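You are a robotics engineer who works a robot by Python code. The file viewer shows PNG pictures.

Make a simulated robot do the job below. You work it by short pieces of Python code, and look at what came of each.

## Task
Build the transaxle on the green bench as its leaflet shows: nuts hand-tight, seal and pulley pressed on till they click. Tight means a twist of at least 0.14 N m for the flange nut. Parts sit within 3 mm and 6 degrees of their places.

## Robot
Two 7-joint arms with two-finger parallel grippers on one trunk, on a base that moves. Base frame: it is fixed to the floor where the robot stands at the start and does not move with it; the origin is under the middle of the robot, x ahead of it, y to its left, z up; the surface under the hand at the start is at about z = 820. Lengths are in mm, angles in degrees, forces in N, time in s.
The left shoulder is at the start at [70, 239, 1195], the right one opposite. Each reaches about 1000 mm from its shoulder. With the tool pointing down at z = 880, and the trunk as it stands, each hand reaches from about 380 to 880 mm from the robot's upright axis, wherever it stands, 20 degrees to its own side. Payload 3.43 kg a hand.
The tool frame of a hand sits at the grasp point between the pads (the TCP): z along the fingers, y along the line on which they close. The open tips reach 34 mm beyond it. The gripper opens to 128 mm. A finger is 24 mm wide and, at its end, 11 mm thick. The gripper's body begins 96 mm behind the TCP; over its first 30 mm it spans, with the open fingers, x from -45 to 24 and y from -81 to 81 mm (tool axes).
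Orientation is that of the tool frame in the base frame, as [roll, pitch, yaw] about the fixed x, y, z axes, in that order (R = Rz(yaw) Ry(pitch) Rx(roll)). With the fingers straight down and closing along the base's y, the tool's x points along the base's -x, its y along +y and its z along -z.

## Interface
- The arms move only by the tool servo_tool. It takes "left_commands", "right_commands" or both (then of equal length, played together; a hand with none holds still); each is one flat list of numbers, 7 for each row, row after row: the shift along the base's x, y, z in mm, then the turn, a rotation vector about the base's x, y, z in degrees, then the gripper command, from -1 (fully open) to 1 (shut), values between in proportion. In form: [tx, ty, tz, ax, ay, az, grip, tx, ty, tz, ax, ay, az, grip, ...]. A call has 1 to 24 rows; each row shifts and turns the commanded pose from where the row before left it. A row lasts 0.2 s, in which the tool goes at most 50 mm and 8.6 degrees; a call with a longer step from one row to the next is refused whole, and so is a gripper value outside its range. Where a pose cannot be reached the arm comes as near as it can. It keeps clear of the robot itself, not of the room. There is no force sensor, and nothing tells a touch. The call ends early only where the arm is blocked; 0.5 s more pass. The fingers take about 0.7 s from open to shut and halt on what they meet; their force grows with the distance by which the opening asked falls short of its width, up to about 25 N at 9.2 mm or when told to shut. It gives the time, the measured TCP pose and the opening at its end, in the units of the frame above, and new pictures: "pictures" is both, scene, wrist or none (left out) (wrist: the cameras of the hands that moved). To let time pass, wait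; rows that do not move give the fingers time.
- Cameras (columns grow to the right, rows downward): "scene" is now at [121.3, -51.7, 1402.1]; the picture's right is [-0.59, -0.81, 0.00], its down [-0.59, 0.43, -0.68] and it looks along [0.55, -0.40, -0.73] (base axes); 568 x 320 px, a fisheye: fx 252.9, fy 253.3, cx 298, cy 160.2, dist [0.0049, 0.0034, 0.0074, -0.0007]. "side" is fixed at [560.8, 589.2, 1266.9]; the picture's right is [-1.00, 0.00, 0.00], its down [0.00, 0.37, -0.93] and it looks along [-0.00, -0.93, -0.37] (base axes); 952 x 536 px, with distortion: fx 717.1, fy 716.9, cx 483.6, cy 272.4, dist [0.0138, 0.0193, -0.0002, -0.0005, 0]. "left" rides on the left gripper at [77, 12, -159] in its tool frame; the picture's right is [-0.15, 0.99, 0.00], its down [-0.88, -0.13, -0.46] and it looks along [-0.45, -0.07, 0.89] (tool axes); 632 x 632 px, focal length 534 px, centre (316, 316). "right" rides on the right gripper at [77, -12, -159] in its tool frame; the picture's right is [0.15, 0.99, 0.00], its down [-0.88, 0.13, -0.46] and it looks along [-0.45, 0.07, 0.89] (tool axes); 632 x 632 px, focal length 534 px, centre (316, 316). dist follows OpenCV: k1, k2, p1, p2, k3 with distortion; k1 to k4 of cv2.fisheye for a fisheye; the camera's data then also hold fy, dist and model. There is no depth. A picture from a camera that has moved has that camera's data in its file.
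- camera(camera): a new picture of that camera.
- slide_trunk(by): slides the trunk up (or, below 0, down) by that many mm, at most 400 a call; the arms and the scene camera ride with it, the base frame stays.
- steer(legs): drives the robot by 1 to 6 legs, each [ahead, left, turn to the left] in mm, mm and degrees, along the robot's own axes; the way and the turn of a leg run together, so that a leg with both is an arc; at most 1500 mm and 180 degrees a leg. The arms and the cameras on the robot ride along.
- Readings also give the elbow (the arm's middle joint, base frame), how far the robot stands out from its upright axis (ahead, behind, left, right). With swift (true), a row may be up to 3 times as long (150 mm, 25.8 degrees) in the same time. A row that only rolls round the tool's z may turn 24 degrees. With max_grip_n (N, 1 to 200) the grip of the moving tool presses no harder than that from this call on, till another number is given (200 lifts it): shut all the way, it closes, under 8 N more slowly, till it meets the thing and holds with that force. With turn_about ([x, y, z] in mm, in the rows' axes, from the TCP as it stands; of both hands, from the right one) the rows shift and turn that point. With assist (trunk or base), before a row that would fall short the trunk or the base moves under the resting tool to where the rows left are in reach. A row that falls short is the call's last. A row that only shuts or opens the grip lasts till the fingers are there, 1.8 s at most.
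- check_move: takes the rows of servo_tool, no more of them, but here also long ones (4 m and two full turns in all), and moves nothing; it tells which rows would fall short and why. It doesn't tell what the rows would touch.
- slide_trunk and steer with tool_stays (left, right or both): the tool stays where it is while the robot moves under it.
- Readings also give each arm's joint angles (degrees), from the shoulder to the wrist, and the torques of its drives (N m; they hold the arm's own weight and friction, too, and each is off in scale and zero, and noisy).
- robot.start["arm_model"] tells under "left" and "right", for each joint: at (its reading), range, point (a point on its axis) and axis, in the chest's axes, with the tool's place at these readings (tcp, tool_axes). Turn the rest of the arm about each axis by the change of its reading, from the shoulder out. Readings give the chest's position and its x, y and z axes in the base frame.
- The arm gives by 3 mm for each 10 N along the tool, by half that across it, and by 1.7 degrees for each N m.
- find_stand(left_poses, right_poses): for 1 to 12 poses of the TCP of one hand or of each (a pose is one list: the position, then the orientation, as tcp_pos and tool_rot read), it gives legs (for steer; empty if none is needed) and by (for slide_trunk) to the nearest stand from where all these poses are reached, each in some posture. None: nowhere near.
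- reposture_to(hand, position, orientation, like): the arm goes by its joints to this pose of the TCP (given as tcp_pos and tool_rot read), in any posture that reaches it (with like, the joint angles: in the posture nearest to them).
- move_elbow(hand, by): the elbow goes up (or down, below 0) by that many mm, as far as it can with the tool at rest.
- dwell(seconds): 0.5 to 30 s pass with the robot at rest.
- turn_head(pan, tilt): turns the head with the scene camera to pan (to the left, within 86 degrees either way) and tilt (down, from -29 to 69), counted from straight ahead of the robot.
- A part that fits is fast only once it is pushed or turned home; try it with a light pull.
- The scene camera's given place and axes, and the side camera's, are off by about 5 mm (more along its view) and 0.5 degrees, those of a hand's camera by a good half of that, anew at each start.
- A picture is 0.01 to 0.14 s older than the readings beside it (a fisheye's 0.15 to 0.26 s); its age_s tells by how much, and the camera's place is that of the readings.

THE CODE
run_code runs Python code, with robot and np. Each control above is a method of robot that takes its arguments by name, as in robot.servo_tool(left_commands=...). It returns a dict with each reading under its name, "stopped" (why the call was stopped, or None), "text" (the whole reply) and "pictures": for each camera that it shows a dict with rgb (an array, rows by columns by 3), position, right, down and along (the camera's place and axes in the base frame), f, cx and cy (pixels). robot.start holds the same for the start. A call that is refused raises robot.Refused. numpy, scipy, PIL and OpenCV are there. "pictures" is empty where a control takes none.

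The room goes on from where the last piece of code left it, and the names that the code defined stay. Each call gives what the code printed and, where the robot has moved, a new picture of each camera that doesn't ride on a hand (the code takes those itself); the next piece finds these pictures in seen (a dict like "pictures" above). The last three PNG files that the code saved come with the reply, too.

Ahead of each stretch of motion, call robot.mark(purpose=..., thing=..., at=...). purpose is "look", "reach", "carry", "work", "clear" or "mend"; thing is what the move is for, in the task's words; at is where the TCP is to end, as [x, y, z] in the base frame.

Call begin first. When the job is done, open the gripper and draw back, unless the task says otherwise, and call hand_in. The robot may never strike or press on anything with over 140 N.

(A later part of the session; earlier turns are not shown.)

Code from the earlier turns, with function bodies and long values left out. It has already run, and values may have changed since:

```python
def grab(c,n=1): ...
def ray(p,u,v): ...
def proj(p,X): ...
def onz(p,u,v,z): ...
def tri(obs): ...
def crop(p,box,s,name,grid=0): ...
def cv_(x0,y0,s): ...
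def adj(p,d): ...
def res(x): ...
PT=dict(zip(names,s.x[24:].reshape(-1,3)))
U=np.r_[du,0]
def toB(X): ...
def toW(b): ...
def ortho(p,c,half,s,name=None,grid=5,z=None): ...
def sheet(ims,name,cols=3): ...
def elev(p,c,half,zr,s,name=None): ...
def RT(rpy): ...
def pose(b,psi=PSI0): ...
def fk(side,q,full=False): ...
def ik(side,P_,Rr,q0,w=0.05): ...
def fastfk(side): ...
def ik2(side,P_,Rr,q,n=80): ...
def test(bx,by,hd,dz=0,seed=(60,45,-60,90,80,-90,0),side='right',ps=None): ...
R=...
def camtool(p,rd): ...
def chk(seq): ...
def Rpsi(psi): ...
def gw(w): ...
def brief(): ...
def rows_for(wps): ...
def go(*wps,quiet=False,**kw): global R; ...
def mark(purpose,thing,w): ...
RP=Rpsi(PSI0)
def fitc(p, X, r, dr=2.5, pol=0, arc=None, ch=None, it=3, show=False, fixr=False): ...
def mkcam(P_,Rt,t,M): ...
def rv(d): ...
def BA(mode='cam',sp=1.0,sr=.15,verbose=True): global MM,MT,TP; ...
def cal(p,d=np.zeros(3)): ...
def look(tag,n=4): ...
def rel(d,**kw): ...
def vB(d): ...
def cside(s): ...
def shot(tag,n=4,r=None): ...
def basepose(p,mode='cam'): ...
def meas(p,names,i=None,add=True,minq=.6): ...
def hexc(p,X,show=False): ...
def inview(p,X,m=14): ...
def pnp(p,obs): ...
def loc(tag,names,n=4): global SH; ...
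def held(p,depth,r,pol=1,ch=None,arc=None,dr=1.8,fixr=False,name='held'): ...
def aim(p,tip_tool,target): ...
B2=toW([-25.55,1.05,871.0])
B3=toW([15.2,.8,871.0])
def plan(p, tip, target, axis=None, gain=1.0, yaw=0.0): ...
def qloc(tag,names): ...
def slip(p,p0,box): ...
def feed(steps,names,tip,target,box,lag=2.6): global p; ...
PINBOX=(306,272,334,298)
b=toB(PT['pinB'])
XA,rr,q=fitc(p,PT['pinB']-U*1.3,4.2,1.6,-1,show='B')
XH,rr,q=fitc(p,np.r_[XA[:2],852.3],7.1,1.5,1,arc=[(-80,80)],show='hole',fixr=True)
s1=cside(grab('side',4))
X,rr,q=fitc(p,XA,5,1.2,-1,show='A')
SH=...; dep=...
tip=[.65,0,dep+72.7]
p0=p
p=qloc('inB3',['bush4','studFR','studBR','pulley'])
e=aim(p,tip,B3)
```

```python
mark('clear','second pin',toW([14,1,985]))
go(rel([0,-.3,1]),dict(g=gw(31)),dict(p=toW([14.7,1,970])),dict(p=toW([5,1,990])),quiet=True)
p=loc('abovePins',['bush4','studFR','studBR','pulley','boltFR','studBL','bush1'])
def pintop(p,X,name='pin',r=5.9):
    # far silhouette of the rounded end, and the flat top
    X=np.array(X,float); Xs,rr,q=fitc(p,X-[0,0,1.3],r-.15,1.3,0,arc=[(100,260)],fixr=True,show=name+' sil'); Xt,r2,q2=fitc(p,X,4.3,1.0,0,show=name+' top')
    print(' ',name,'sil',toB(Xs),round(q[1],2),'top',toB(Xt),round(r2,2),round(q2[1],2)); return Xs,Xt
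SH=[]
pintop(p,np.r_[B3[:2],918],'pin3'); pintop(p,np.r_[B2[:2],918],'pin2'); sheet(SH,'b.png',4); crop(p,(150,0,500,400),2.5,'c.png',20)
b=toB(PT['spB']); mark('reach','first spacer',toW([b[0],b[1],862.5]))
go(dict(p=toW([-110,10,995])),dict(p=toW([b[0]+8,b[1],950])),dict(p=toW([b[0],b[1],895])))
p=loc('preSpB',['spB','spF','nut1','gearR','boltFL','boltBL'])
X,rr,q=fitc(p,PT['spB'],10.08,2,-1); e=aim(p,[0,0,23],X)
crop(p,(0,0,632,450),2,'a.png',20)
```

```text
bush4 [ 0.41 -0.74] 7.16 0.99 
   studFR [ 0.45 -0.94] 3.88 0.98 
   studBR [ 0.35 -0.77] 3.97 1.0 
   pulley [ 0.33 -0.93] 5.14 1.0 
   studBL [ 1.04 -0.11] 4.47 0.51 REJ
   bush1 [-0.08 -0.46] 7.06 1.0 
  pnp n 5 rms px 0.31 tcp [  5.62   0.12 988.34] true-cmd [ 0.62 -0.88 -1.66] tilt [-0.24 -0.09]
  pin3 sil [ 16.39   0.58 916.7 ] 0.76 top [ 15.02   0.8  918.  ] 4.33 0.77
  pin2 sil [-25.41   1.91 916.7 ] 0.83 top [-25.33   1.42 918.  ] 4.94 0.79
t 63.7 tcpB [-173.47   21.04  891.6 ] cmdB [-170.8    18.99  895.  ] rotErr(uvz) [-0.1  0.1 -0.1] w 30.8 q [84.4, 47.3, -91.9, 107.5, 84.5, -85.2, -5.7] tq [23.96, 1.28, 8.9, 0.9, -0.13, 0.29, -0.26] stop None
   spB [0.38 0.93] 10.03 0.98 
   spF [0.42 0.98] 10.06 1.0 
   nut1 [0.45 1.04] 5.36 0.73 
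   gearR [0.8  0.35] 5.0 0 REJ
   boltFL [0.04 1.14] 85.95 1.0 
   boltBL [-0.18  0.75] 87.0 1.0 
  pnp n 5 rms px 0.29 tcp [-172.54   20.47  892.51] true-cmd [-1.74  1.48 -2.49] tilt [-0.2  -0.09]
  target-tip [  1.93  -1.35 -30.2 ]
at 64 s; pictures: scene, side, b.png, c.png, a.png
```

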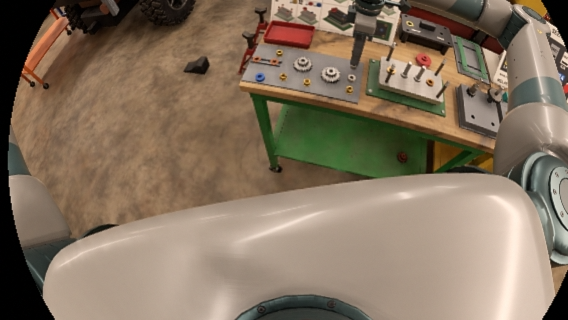

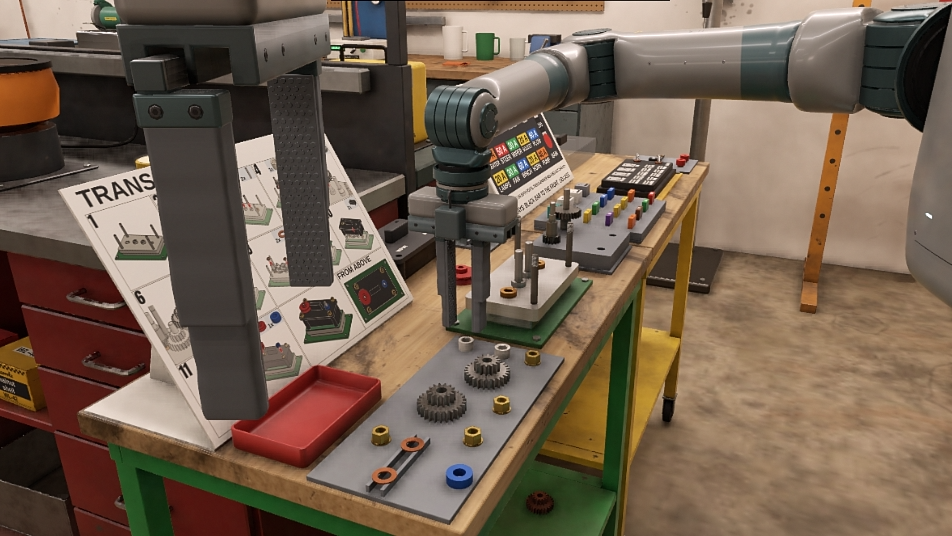

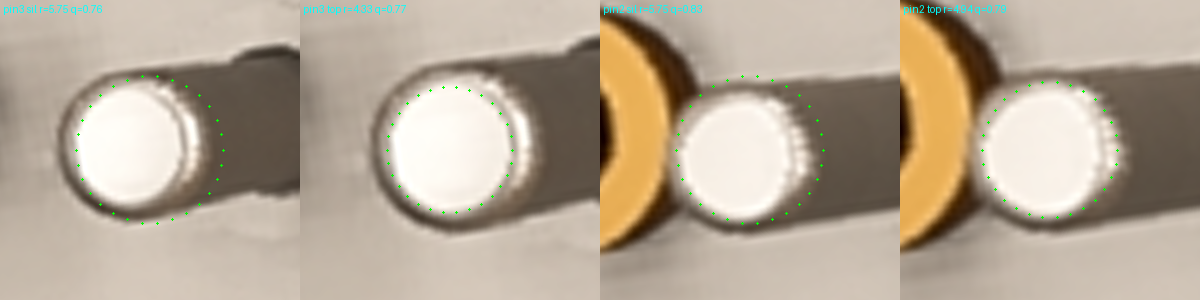

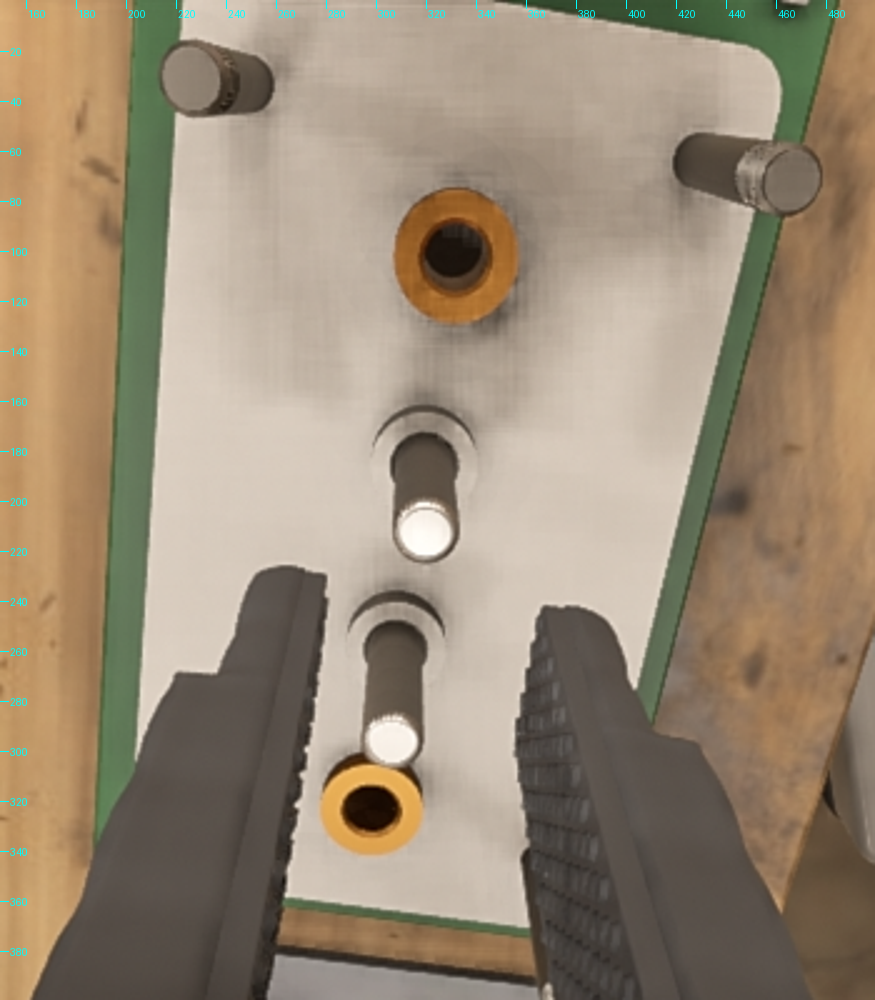

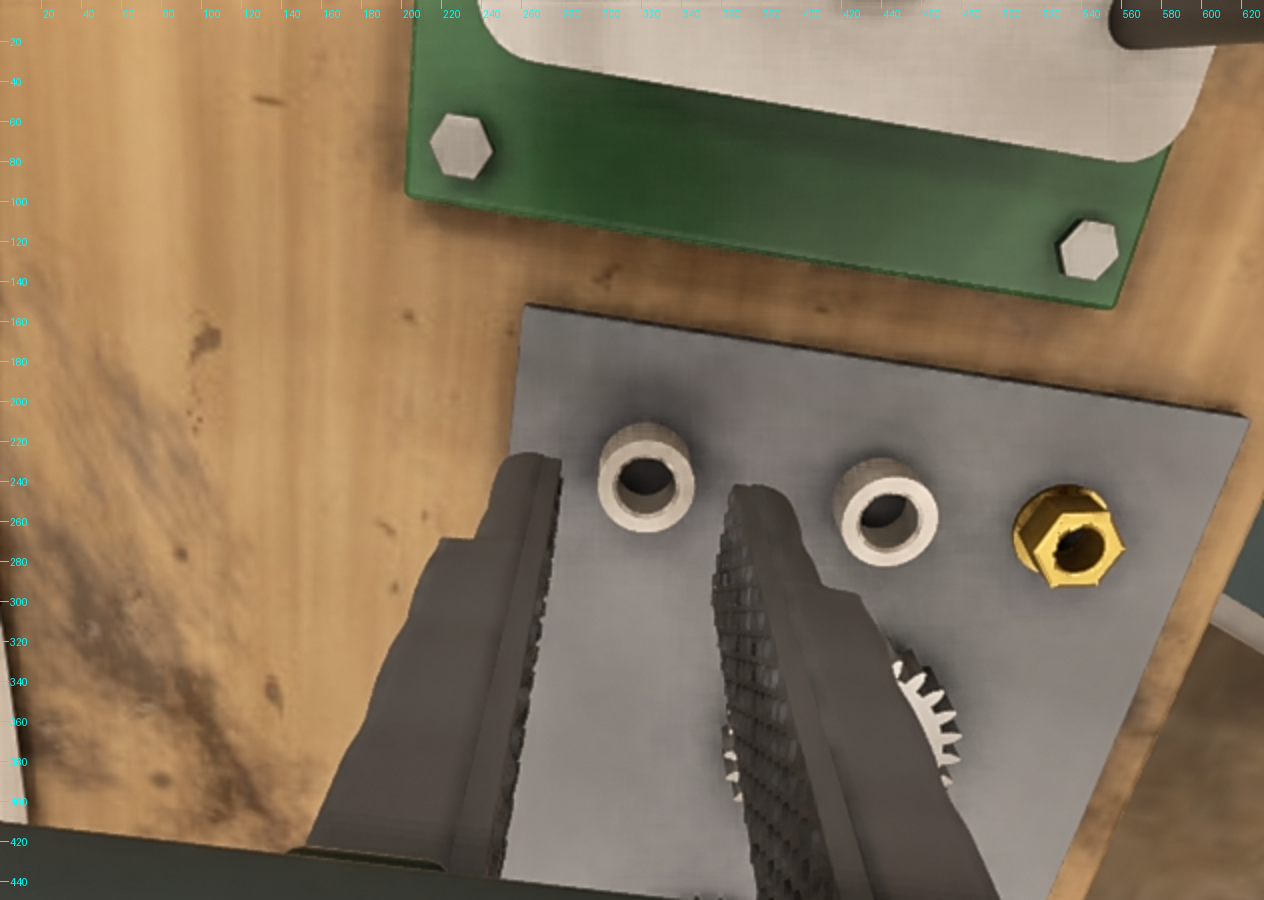

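```python
P3=toW([14.9,.85,918]);P2_=toW([-25.6,1.3,918])
go(rel([1.0,-.7,-31.8],n=2))
p=loc('atSpB',['spF','nut1','boltFL','boltBL']); X,rr,q=fitc(p,PT['spB'],10.08,2,-1); print(rr,q); e=aim(p,[0,0,23],X)
if np.abs(e[:2]).max()<2 and q[1]>.5:
    go(dict(g=1.0)); p=loc('gripSpB',['spF','nut1','boltFL','boltBL']); dep=p['tcp'][2]-839.5; print('dep',dep)
    mark('carry','first spacer',toW([14.9,.85,908.5]))
    go(rel([0,0,45]),dict(p=toW([-160,12,960])),dict(p=toW([-115,4,995])),dict(p=toW([-20,1,992])),dict(p=toW([8,.85,980])),dict(p=toW([14.9,.85,968]),n=2))
    p=loc('hovP3',['bush4','studFR','studBR','pulley']); t=held(p,dep,10.05,0,arc=[(130,230)],fixr=True); t2=held(p,dep,7.0,1,dr=.8)
    tip=[t[0],t[1],dep+14.7]; e=aim(p,tip,P3)
crop(p,(150,100,500,400),3,'a.png',20); sheet(SH,'b.png',6)
```

```text
t 64.6 tcpB [-169.73   18.75  862.2 ] cmdB [-169.8    18.29  863.2 ] rotErr(uvz) [-0.1  0.1 -0.1] w 30.8 q [81.6, 47.3, -92.7, 107.2, 81.8, -83.0, -5.7] tq [24.24, 1.27, 9.09, 1.21, -0.12, 0.36, -0.18] stop None
   spF [0.77 0.1 ] 10.11 0.84 
   nut1 [ 0.81 -0.22] 5.36 0.73 
   boltFL [0.82 0.12] 87.58 1.0 
   boltBL [0.55 0.69] 87.1 1.0 
  pnp n 4 rms px 0.27 tcp [-170.12   18.41  861.89] true-cmd [-0.32  0.13 -1.31] tilt [-0.18 -0.13]
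10.062054078963547 (0.046922191853370876, 1.0)
  target-tip [-0.39  0.79  0.42]
t 65.2 tcpB [-169.74   18.52  862.2 ] cmdB [-169.8    18.29  863.2 ] rotErr(uvz) [-0.2  0.1 -0.1] w 19.1 q [81.6, 47.3, -92.7, 107.2, 81.8, -83.0, -5.7] tq [24.58, 0.6, 9.1, 1.23, 0.03, 0.24, -0.13] stop None
   spF [0.64 0.13] 10.13 1.0 
   nut1 [ 0.7  -0.24] 5.39 0.73 
   boltFL [0.76 0.13] 87.44 1.0 
   boltBL [0.46 0.75] 87.9 1.0 
  pnp n 4 rms px 0.26 tcp [-170.04   18.21  861.8 ] true-cmd [-0.24 -0.08 -1.4 ] tilt [-0.18 -0.21]
dep 22.29540999152232
t 68.0 tcpB [ 14.28   0.35 968.3 ] cmdB [ 14.9    0.85 968.  ] rotErr(uvz) [-0.2  0.2 -0.1] w 18.7 q [91.0, 72.9, -88.5, 118.8, 91.5, -91.8, -20.2] tq [16.65, -1.37, 8.97, 0.39, -0.15, 0.16, -0.09] stop None
   bush4 [ 0.01 -0.38] 7.16 0.7 
   studFR [-0.03 -0.44] 3.9 1.0 
   studBR [-0.1  -0.63] 3.96 0.99 
   pulley [-0.   -0.72] 5.14 1.0 
  pnp n 4 rms px 0.14 tcp [ 14.77   1.82 968.13] true-cmd [-0.13  0.97  0.13] tilt [-0.25 -0.18]
  held held tool xyz [-0.52 -0.09 22.3 ] r 10.05 q 0.62
  held held tool xyz [ 0.23 -0.07 22.29] r 6.45 q 0.89
  target-tip [  0.81  -0.94 -13.14]
at 68 s; pictures: scene, side, a.png, b.png
```

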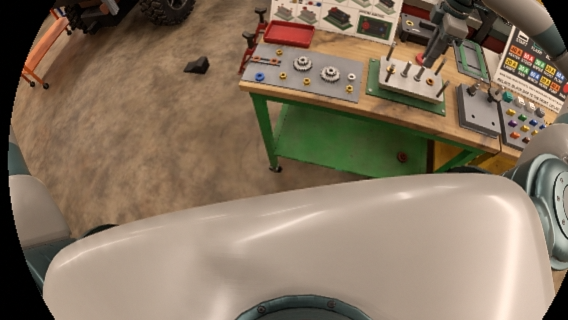

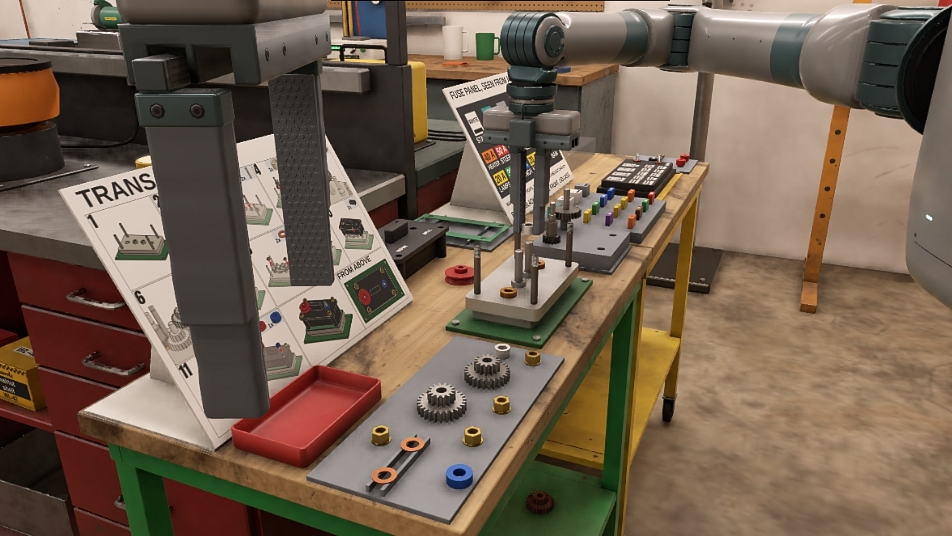

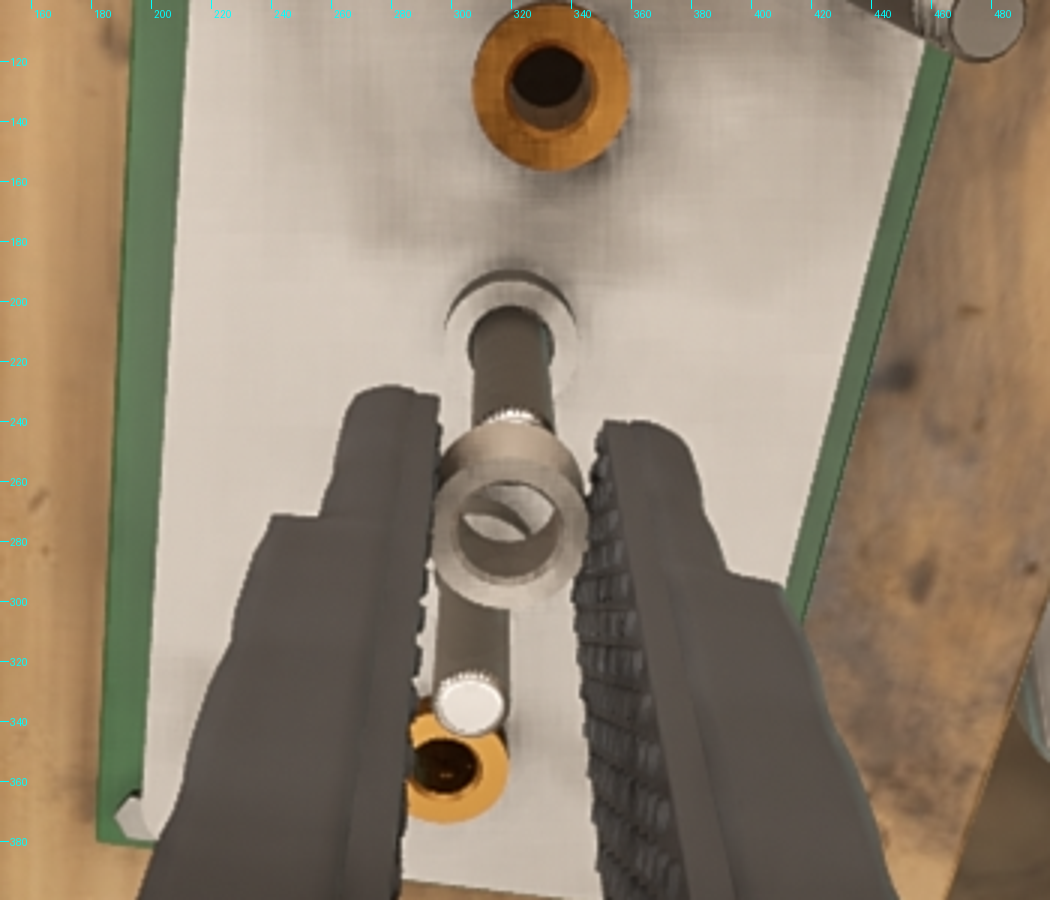

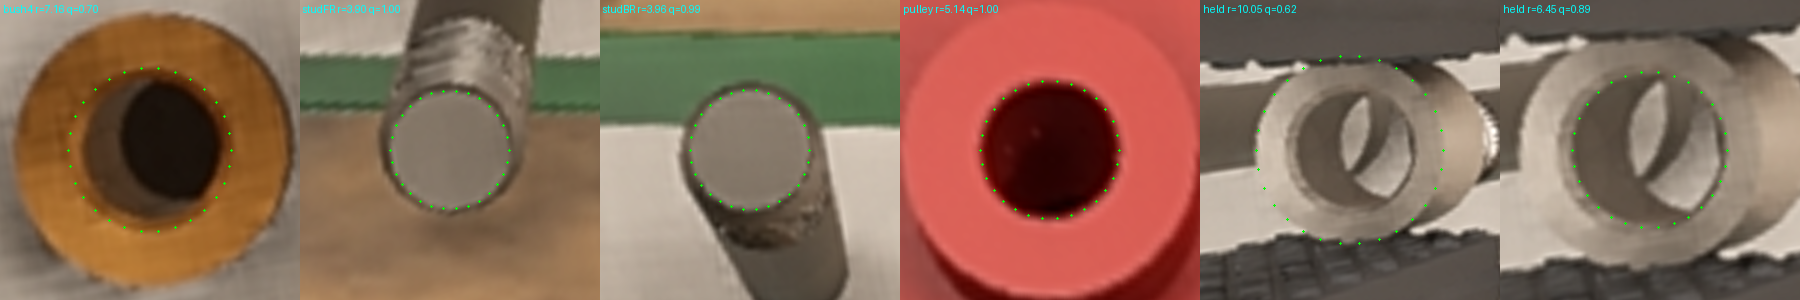

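```python
mark('work','first spacer',toW([15.2,.85,908]))
HR=['bush4','studFR','studBR','pulley']
SPBOX=(296,255,340,262)
tip=[-.4,-.08,dep+14.7]
go(rel([.6,-.7,-9]),rel([.6,-.7,-19],n=2),quiet=True)
p=qloc('inP3',HR); e=aim(p,tip,P3); print(vB(p['tcp']-p['cmd']),R['right_joint torques']); t=held(p,dep,10.05,0,arc=[(-50,50),(130,230)],fixr=True,dr=1)
if e[2]>3.8 and abs(t[0]+.4)<.6:
    go(rel([0,0,-(47-e[2])-1.5],step=14),quiet=True)
    p=qloc('seatP3',HR); e=aim(p,tip,P3); print(vB(p['tcp']-p['cmd']),R['right_joint torques'])
crop(p,(200,120,440,360),3,'a.png',20)
```

```text
target-tip [-0.48 -0.62  6.14]
[ 0.45  1.37 -0.15] [16.05, -0.06, 8.55, 0.64, -0.15, 0.3, -0.18]
  held held tool xyz [-0.49 -0.1  22.3 ] r 10.05 q 0.62
  target-tip [-0.66  0.07 47.54]
[0.64 0.62 0.81] [14.86, 0.89, 6.39, 0.74, -0.1, 0.25, -0.26]
at 70 s; pictures: scene, side, a.png
```

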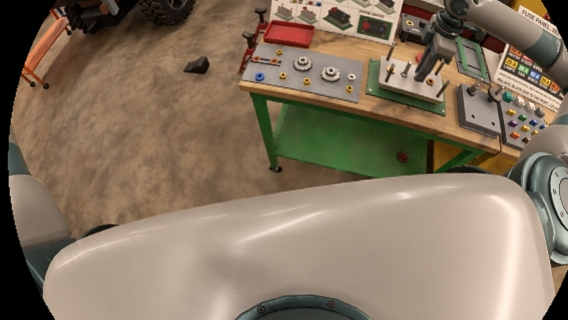

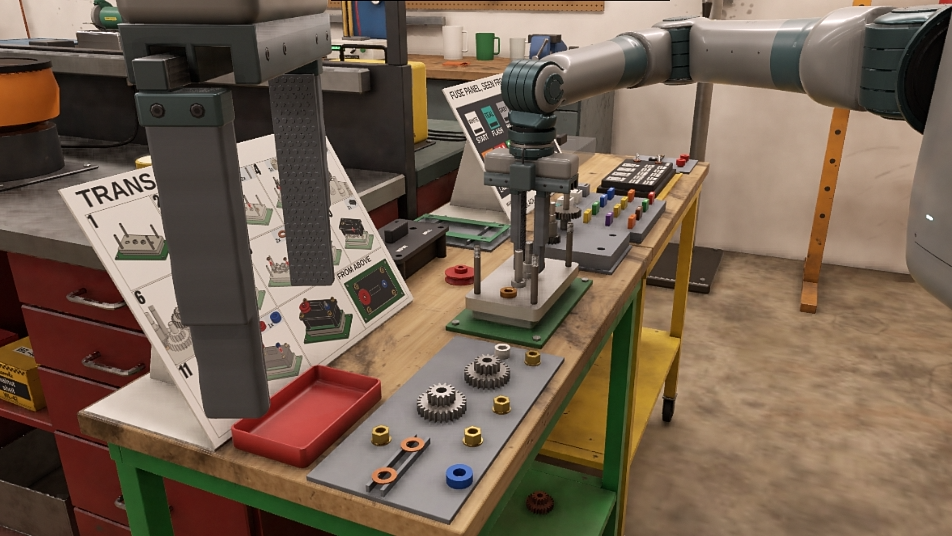

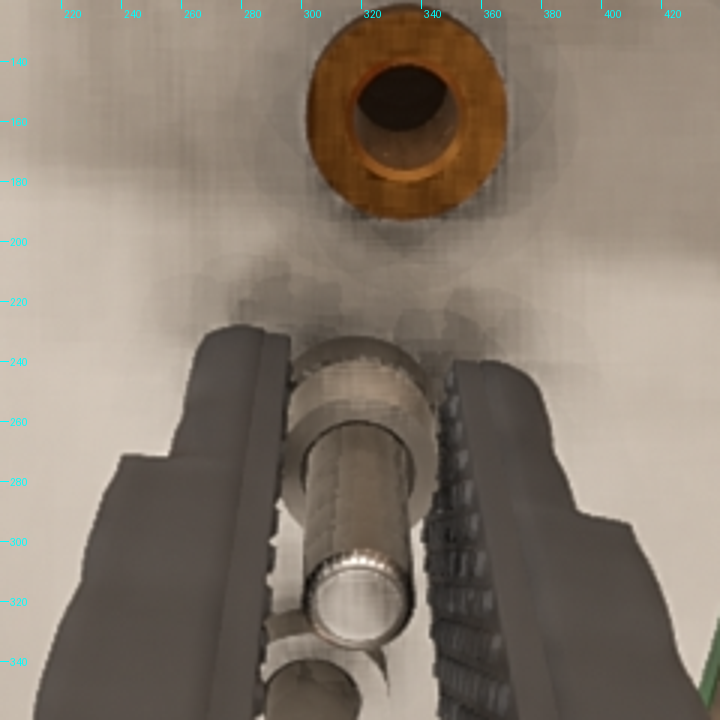

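```python
mark('clear','first spacer',toW([15,1,985]))
go(rel([0,0,1],g=gw(33)),rel([0,0,1]),dict(p=toW([15,.5,965])),dict(p=toW([35,3,992])),quiet=True)
mark('reach','input shaft',toW([210.5,30,902]))
go(dict(p=toW([120,16,998])),dict(p=toW([200,29,990])),dict(p=toW([210.3,29.8,972]),n=2))
p=look('preIn'); SH=[]; print(toB(p['tcp']))
XT,rr,q=fitc(p,toW([210.3,30,924]),3.4,1.8,-1,show='top'); print(toB(XT),rr,q)
XC,rr,q=fitc(p,np.r_[XT[:2],889],9.5,1.5,0,arc=[(-100,100)],show='collar'); print(toB(XC),rr,q)
crop(p,(0,0,632,450),2.4,'a.png',20); sheet(SH+[ortho(p,np.r_[XT[:2],865],20,7.5)],'b.png',4)
```

```text
t 73.6 tcpB [210.26  29.57 972.1 ] cmdB [210.3  29.8 972. ] rotErr(uvz) [-0.2  0.2 -0.1] w 33.1 q [86.1, 90.5, -83.1, 105.7, 91.1, -92.8, -50.9] tq [11.27, 0.61, 8.95, 0.13, -0.04, 0.33, -0.22] stop None
[210.75  29.86 972.17]
[211.12  30.04 924.  ] 3.806112473130186 (0.1002856666294889, 0.8444444444444444)
[211.43  30.03 889.  ] 9.5279722392123 (0.09688219168299028, 0.7761194029850746)
at 74 s; pictures: scene, side, a.png, b.png
```

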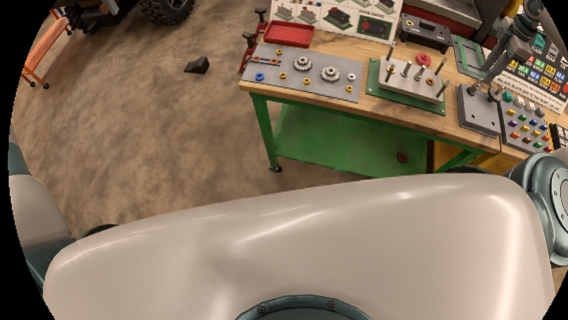

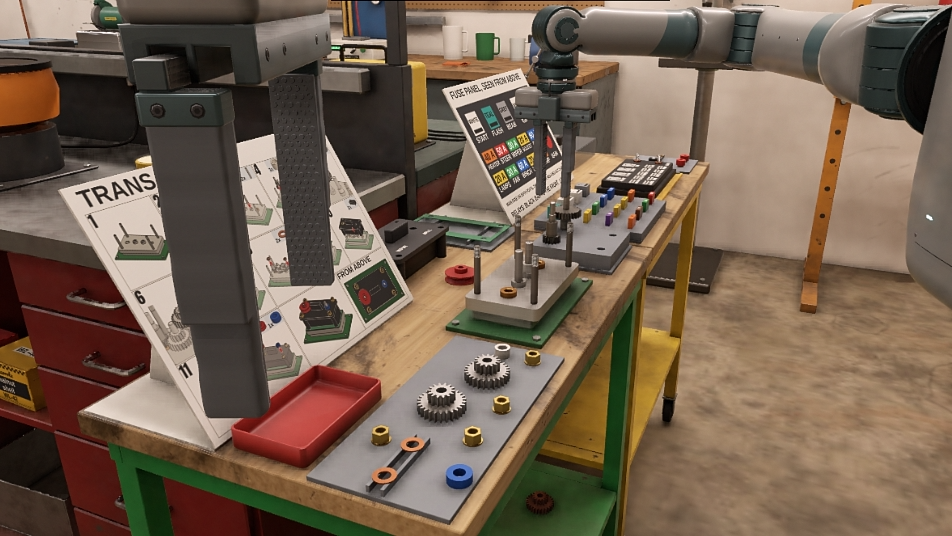

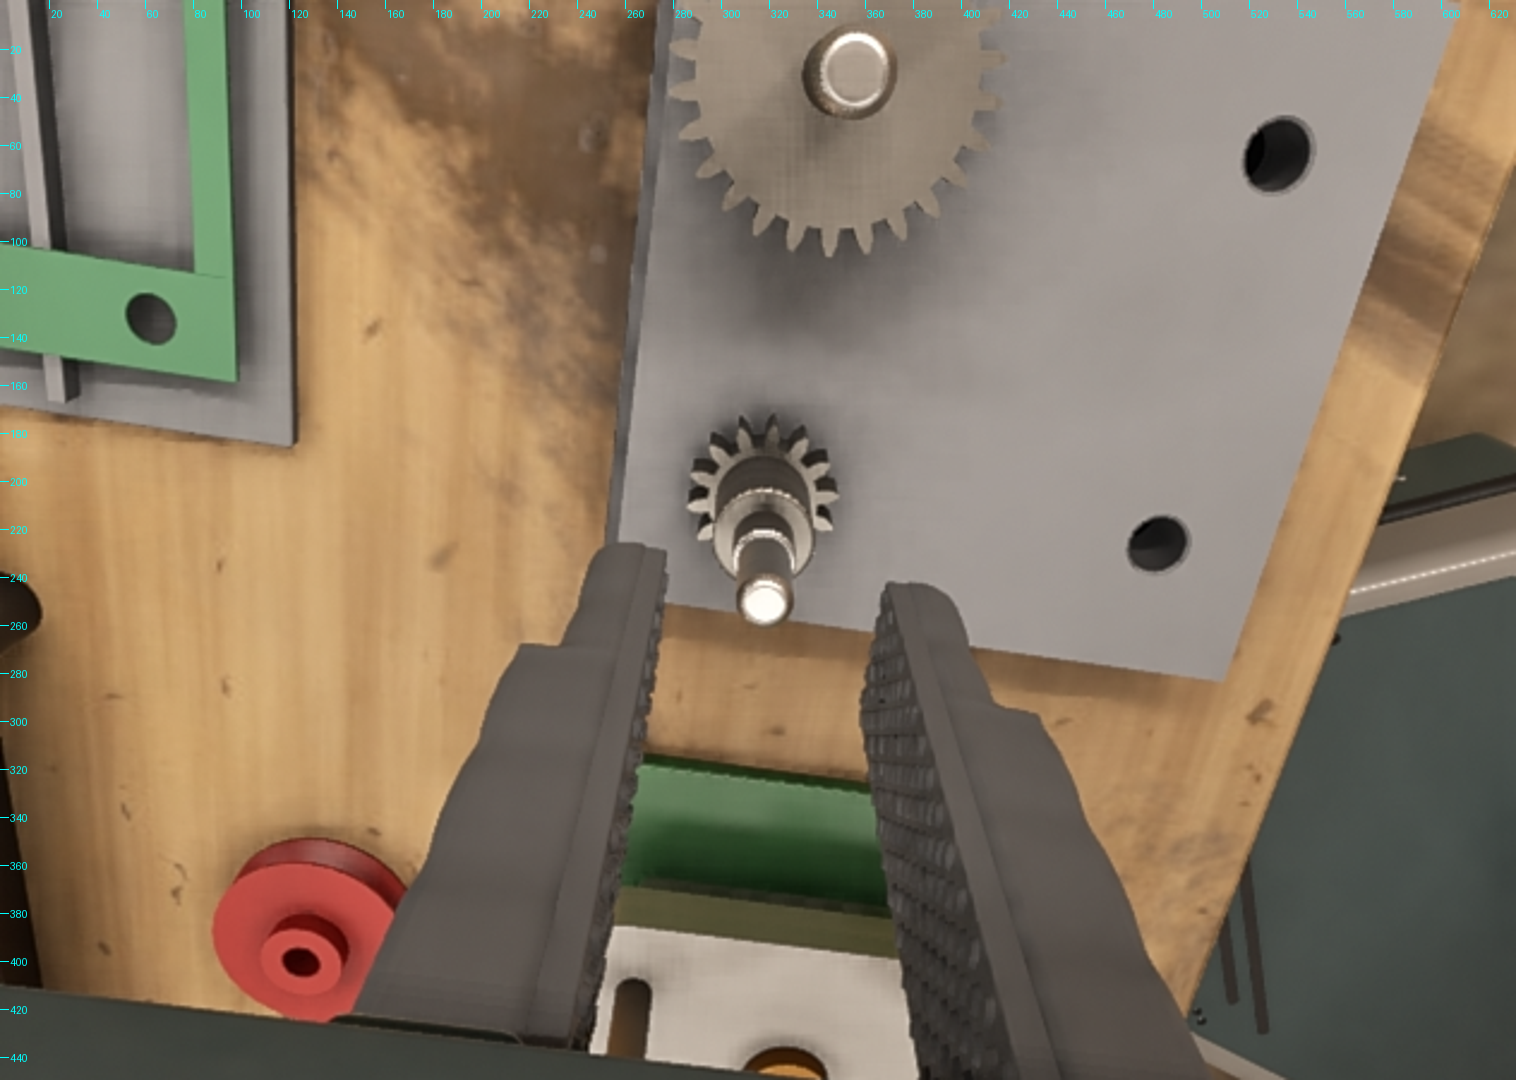

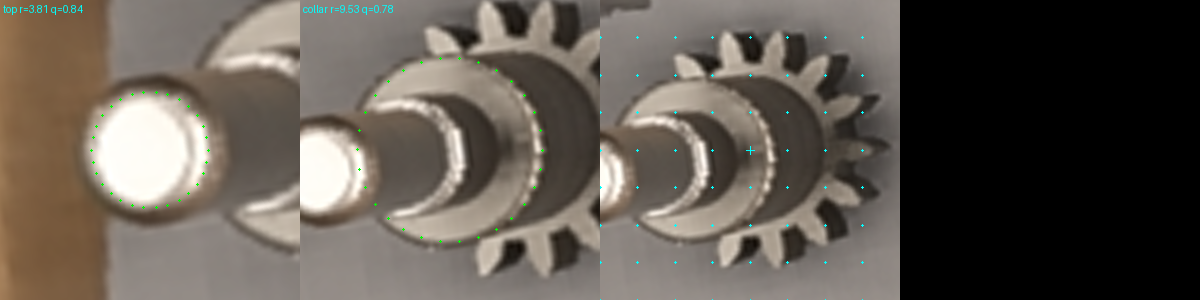

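```python
go(rel([.3,.1,-70],n=3))
p=look('atIn'); SH=[]
XT,rr,q=fitc(p,XT,3.7,1.5,-1,show='top'); print(rr,q); e=aim(p,[0,0,-22],XT)
if np.abs(e[:2]).max()<2 and q[1]>.4:
    go(dict(g=1.0)); pg=look('gripIn'); zg=pg['tcp'][2]; print('zg',zg)
    mark('carry','input shaft',toW([-66,1,921]))
    go(rel([0,0,12]),rel([0,0,55],n=2))
    p=look('liftIn'); t=held(p,zg-924,3.2,-1,dr=.8,name='top'); tc=held(p,zg-889,9.6,0,arc=[(-60,60)],fixr=True,dr=1.2,name='collar')
    s1=cside(grab('side',4)); elev(s1,p['tcp'],30,(840,990),6,'c.png'); print(toB(p['tcp']))
crop(p,(200,150,440,390),4,'a.png',20); sheet(SH+[ortho(p,p['tcp']+p['Rt'][:,2]*(zg-865),20,7.5)],'b.png',4)
```

```text
t 74.9 tcpB [211.61  31.48 900.2 ] cmdB [210.6  29.9 902. ] rotErr(uvz) [-0.2  0.2 -0.1] w 33.1 q [79.2, 90.0, -87.3, 105.1, 88.0, -82.1, -51.0] tq [11.15, 4.03, 9.3, 0.41, -0.03, 0.4, -0.22] stop None
3.5326111342852853 (0.11718595140164112, 0.8333333333333334)
  target-tip [ 0.15 -0.69  2.1 ]
t 75.6 tcpB [211.57  31.57 900.  ] cmdB [210.6  29.9 902. ] rotErr(uvz) [-0.3  0.3 -0.2] w 19.3 q [79.1, 90.0, -87.3, 105.1, 88.1, -82.1, -51.0] tq [11.17, 3.27, 8.61, 1.31, 0.03, 0.32, -0.08] stop None
zg 899.7008538223314
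t 76.6 tcpB [211.33  28.62 956.5 ] cmdB [210.6  29.9 957. ] rotErr(uvz) [-0.3  0.3 -0.2] w 19.3 q [82.5, 90.7, -81.8, 105.8, 90.5, -90.5, -51.1] tq [12.33, 2.36, 9.73, -0.2, 0.05, 0.17, -0.25] stop None
  held top tool xyz [ -0.54   0.23 -24.3 ] r 3.06 q 0.92
  held collar tool xyz [ 0.29 -0.09 10.7 ] r 9.6 q 0.88
[211.58  28.74 956.23]
at 77 s; pictures: scene, side, c.png, a.png, b.png
```

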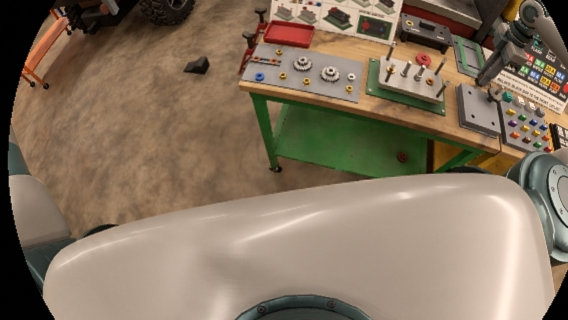

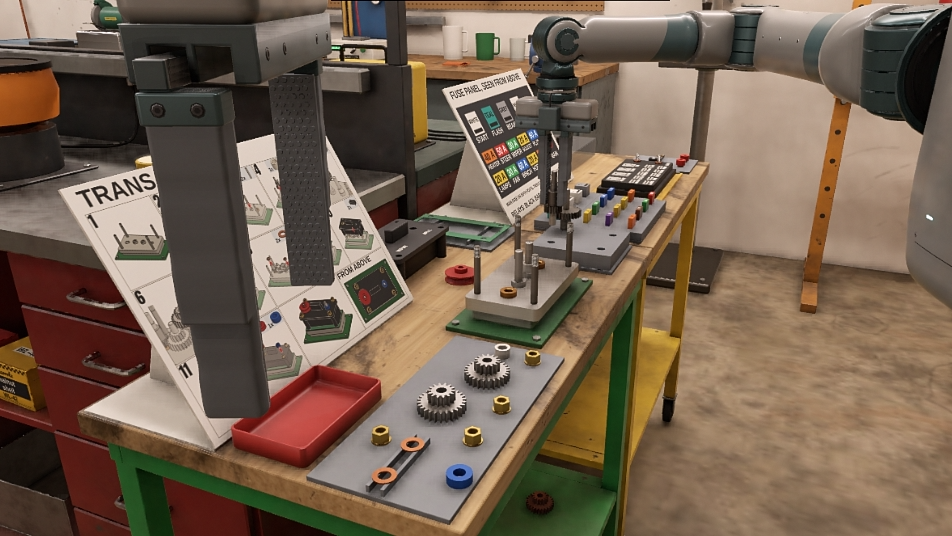

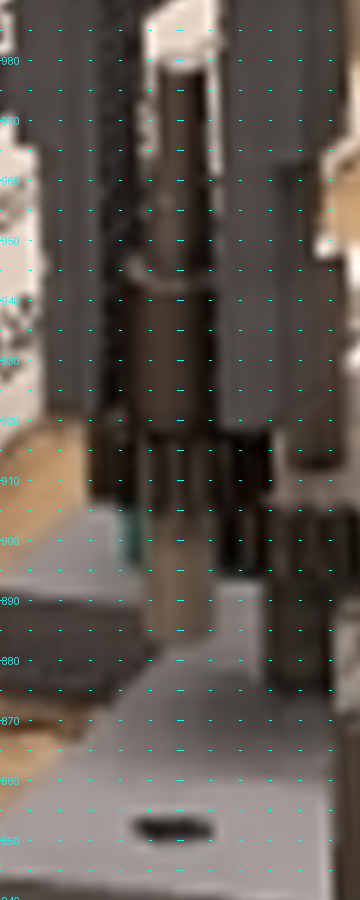

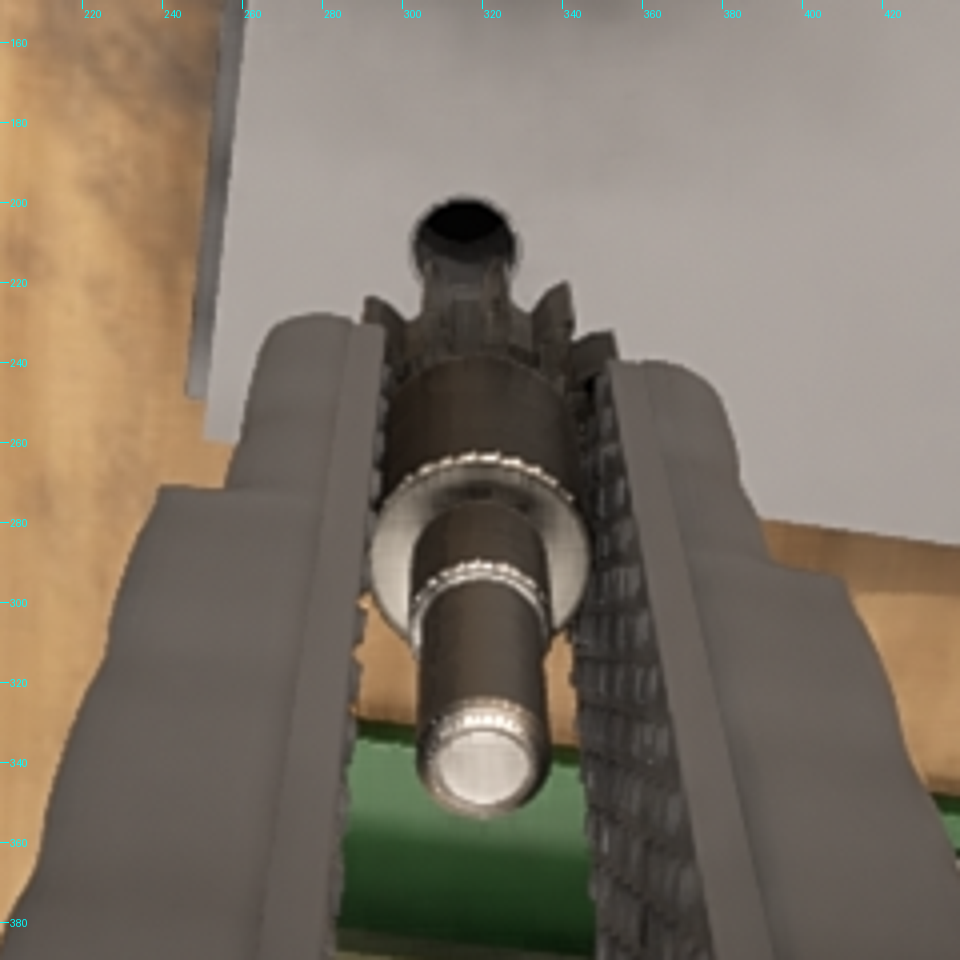

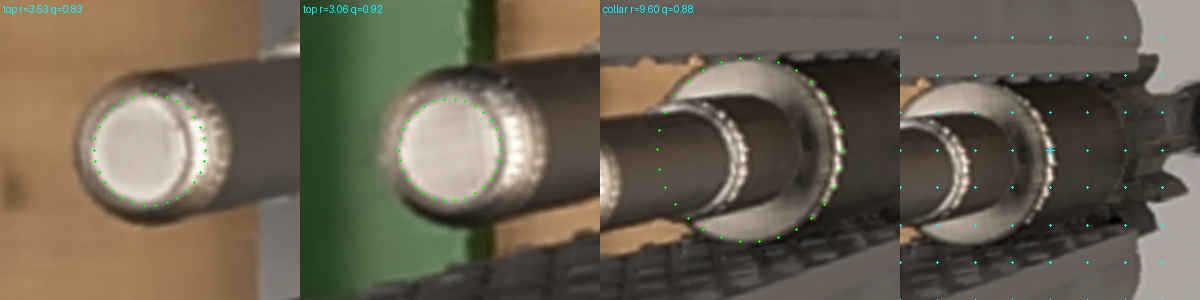

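```python
tip=[.35,-.15,72.7]; BU1=toW([-66.05,1.1,871.7])
go(dict(p=toW([185,22,1000])),dict(p=toW([120,8,1025])),dict(p=toW([-30,1,1022])),dict(p=toW([-62,1,1000])),dict(p=toW([-66.3,1.0,980])),dict(p=toW([-66.3,1.0,953]),n=2))
p=loc('hovBU1',['studBL','studFL','boltBL','boltFL'])
SH=[]
Xs,rr,q=fitc(p,np.r_[B2[:2],871],11,1.5,0,arc=[(-100,100)],fixr=True,show='boss2'); print('boss2',toB(Xs),q)
pintop(p,P2_,'pin2');pintop(p,P3,'pin3')
e=aim(p,tip,BU1)
crop(p,(0,0,632,450),2.4,'a.png',20); sheet(SH,'b.png',5)
s1=cside(grab('side',4)); elev(s1,BU1,30,(850,960),7,'c.png')
```

```text
t 79.7 tcpB [-66.49   3.23 954.2 ] cmdB [-66.3   1.  953. ] rotErr(uvz) [-0.2  0.1 -0.2] w 19.3 q [83.8, 62.0, -81.6, 117.3, 88.7, -93.7, -11.1] tq [20.28, 1.62, 9.97, 0.46, 0.01, 0.25, -0.13] stop None
   studBL [ 0.65 -0.23] 3.98 0.76 
   studFL [ 0.5  -0.72] 4.04 1.0 
   boltBL [0. 0.] 0 0 REJ
   boltFL [-2.15  1.43] 352.73 0 REJ
  pnp n 2 rms px 0.18 tcp [-67.55   2.92 952.65] true-cmd [-1.25  1.92 -0.35] tilt [-0.17 -0.18]
boss2 [-25.41   1.05 871.  ] (0.04923392204474375, 0.6716417910447762)
  pin2 sil [-25.86   0.95 916.7 ] 0.85 top [-25.24   1.56 918.  ] 4.79 0.77
  pin3 sil [ 14.39   2.64 916.7 ] 0.81 top [ 15.8    0.83 918.  ] 4.96 0.77
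  target-tip [ 1.37 -1.75 -8.25]
at 80 s; pictures: scene, side, a.png, b.png, c.png
```

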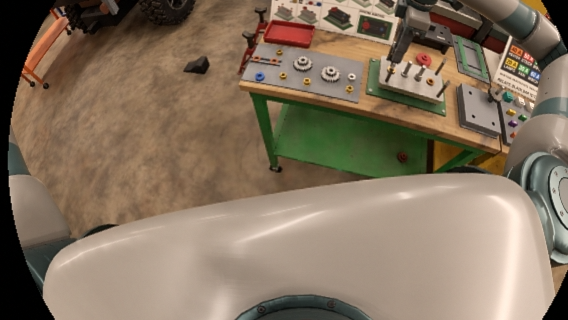

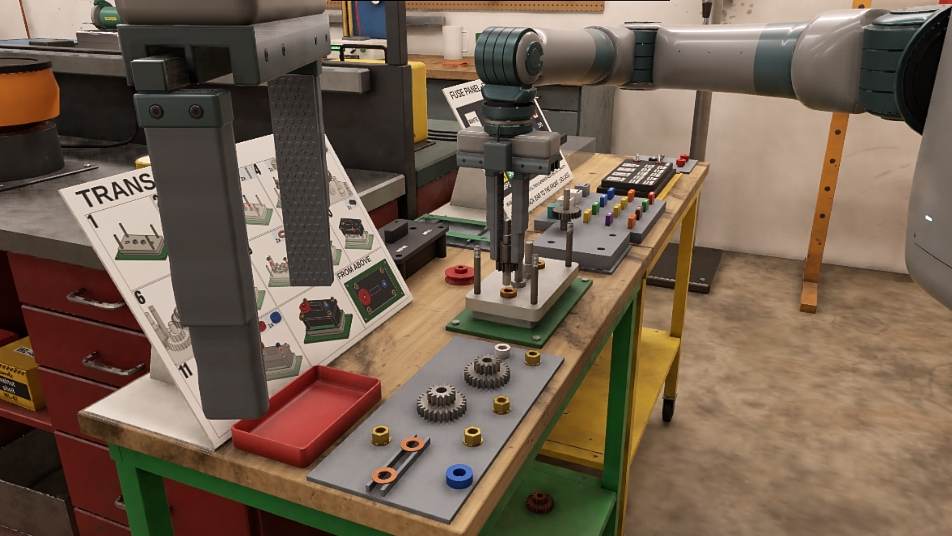

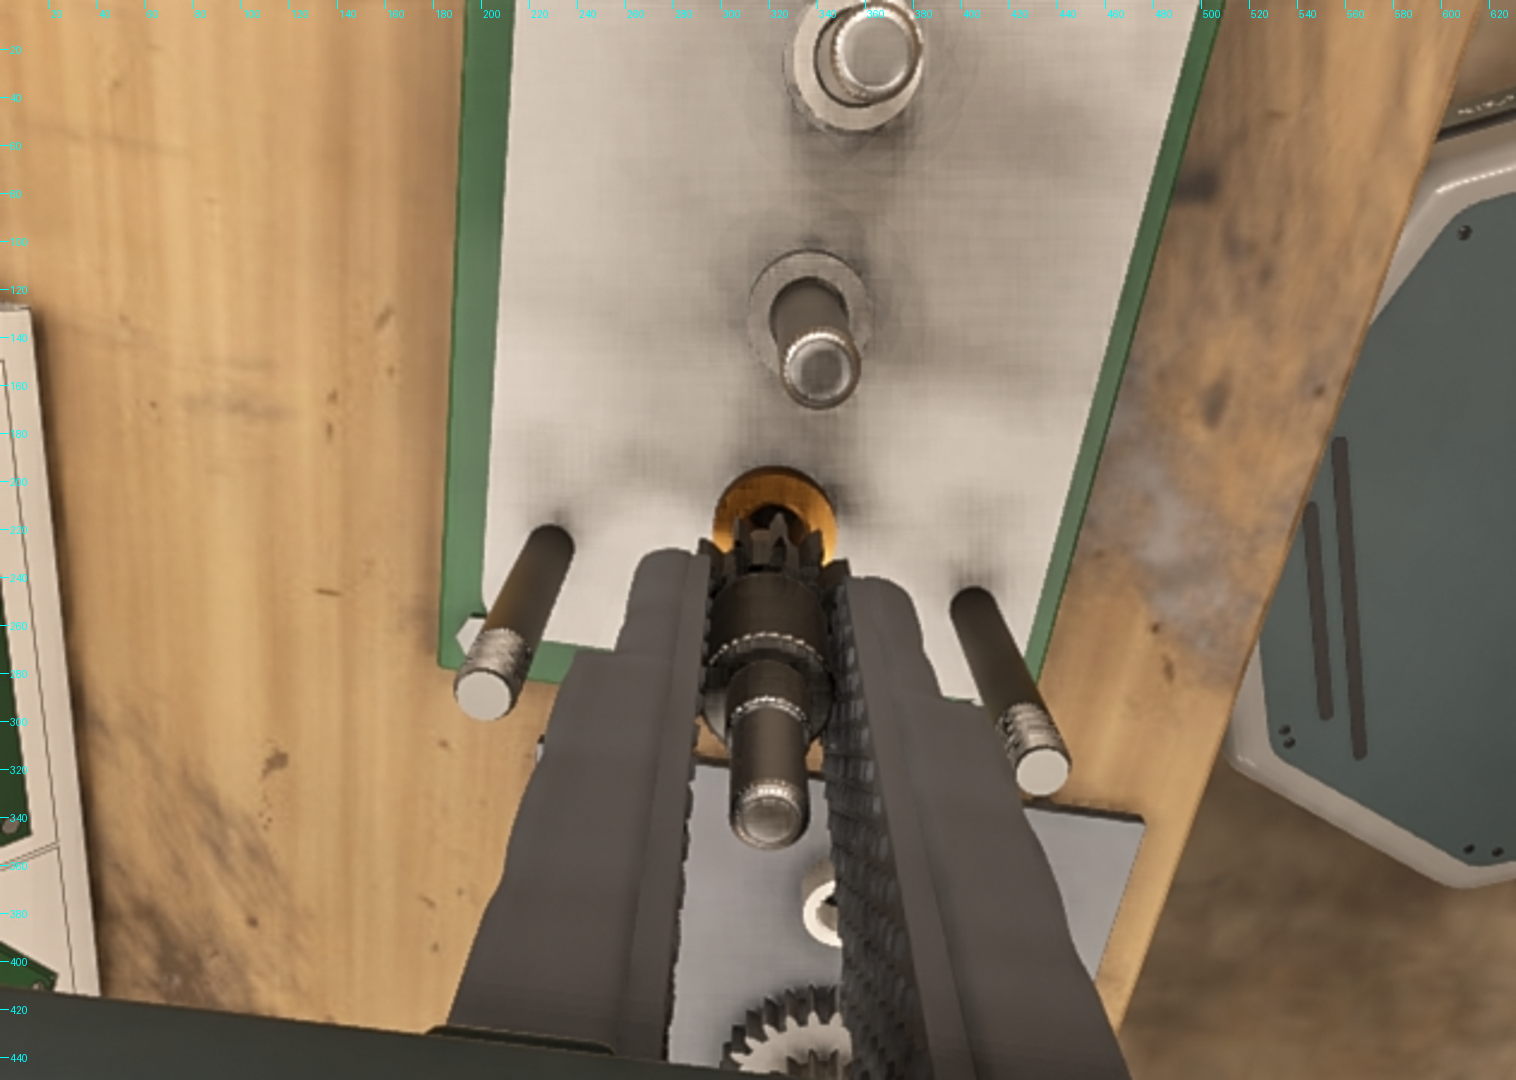

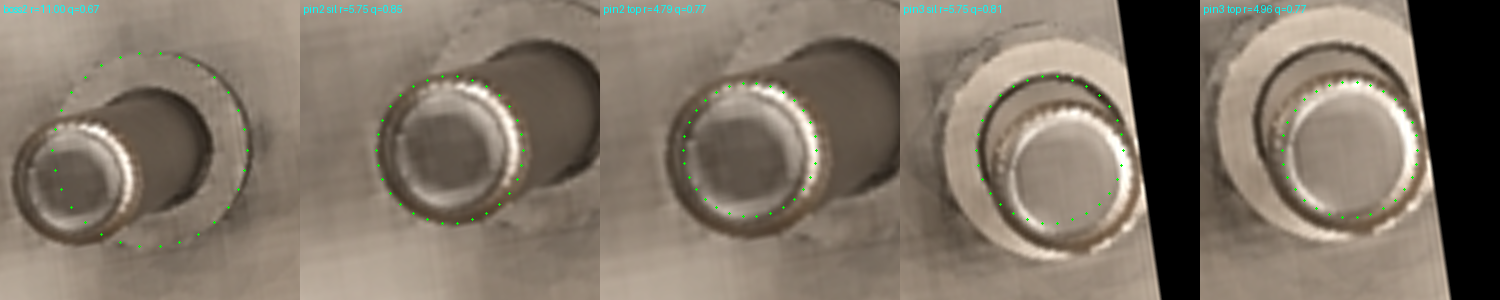

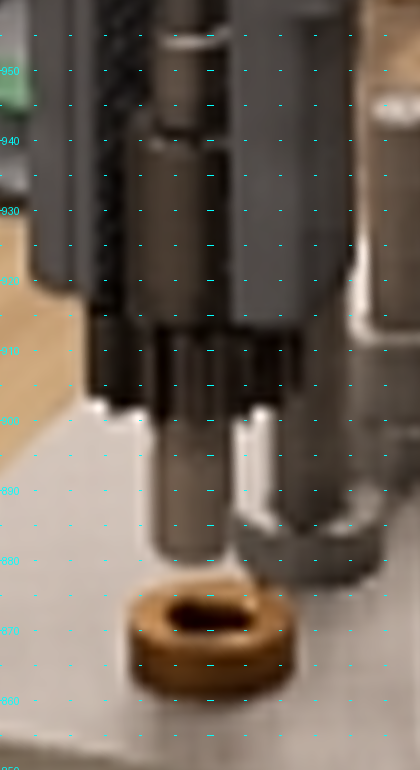

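```python
mark('work','input shaft',toW([-66,1,918.5]))
go(rel([1.0,-1.4,-5]),quiet=True)
HL=['studBL','studFL']
p=qloc('hovBU1b',HL); e=aim(p,tip,BU1)
SHB=(304,325,336,354)
if np.abs(e[:2]).max()<1.1:
    p0=p; go(rel([e[0]*.6,e[1]*.6,e[2]-5],n=2),quiet=True); p=qloc('inBU1',HL); e=aim(p,tip,BU1); print(slip(p,p0,SHB),vB(p['tcp']-p['cmd']),R['right_joint torques'])
    if e[2]>3.3: feed([25.3-e[2]+1.8],HL,tip,BU1,SHB)
crop(p,(150,100,500,400),3,'a.png',20)
s1=cside(grab('side',4)); elev(s1,BU1,30,(850,960),7,'c.png')
```

```text
target-tip [ 0.68  0.01 -3.03]
  target-tip [-0.3   0.41  5.06]
(np.int64(0), np.int64(0), 0.99) [-0.86  1.19 -0.63] [19.88, 2.46, 8.53, 0.79, 0.13, -0.07, -0.16]
depth in 25.6 lat [0.14 0.17] lag [-1.01  0.91  0.83] slip (np.int64(0), np.int64(0), 0.88) tq [17.08, 3.85, 6.4, 2.08, 0.65, -0.67, -0.15] w 19.3
at 82 s; pictures: scene, side, a.png, c.png
```

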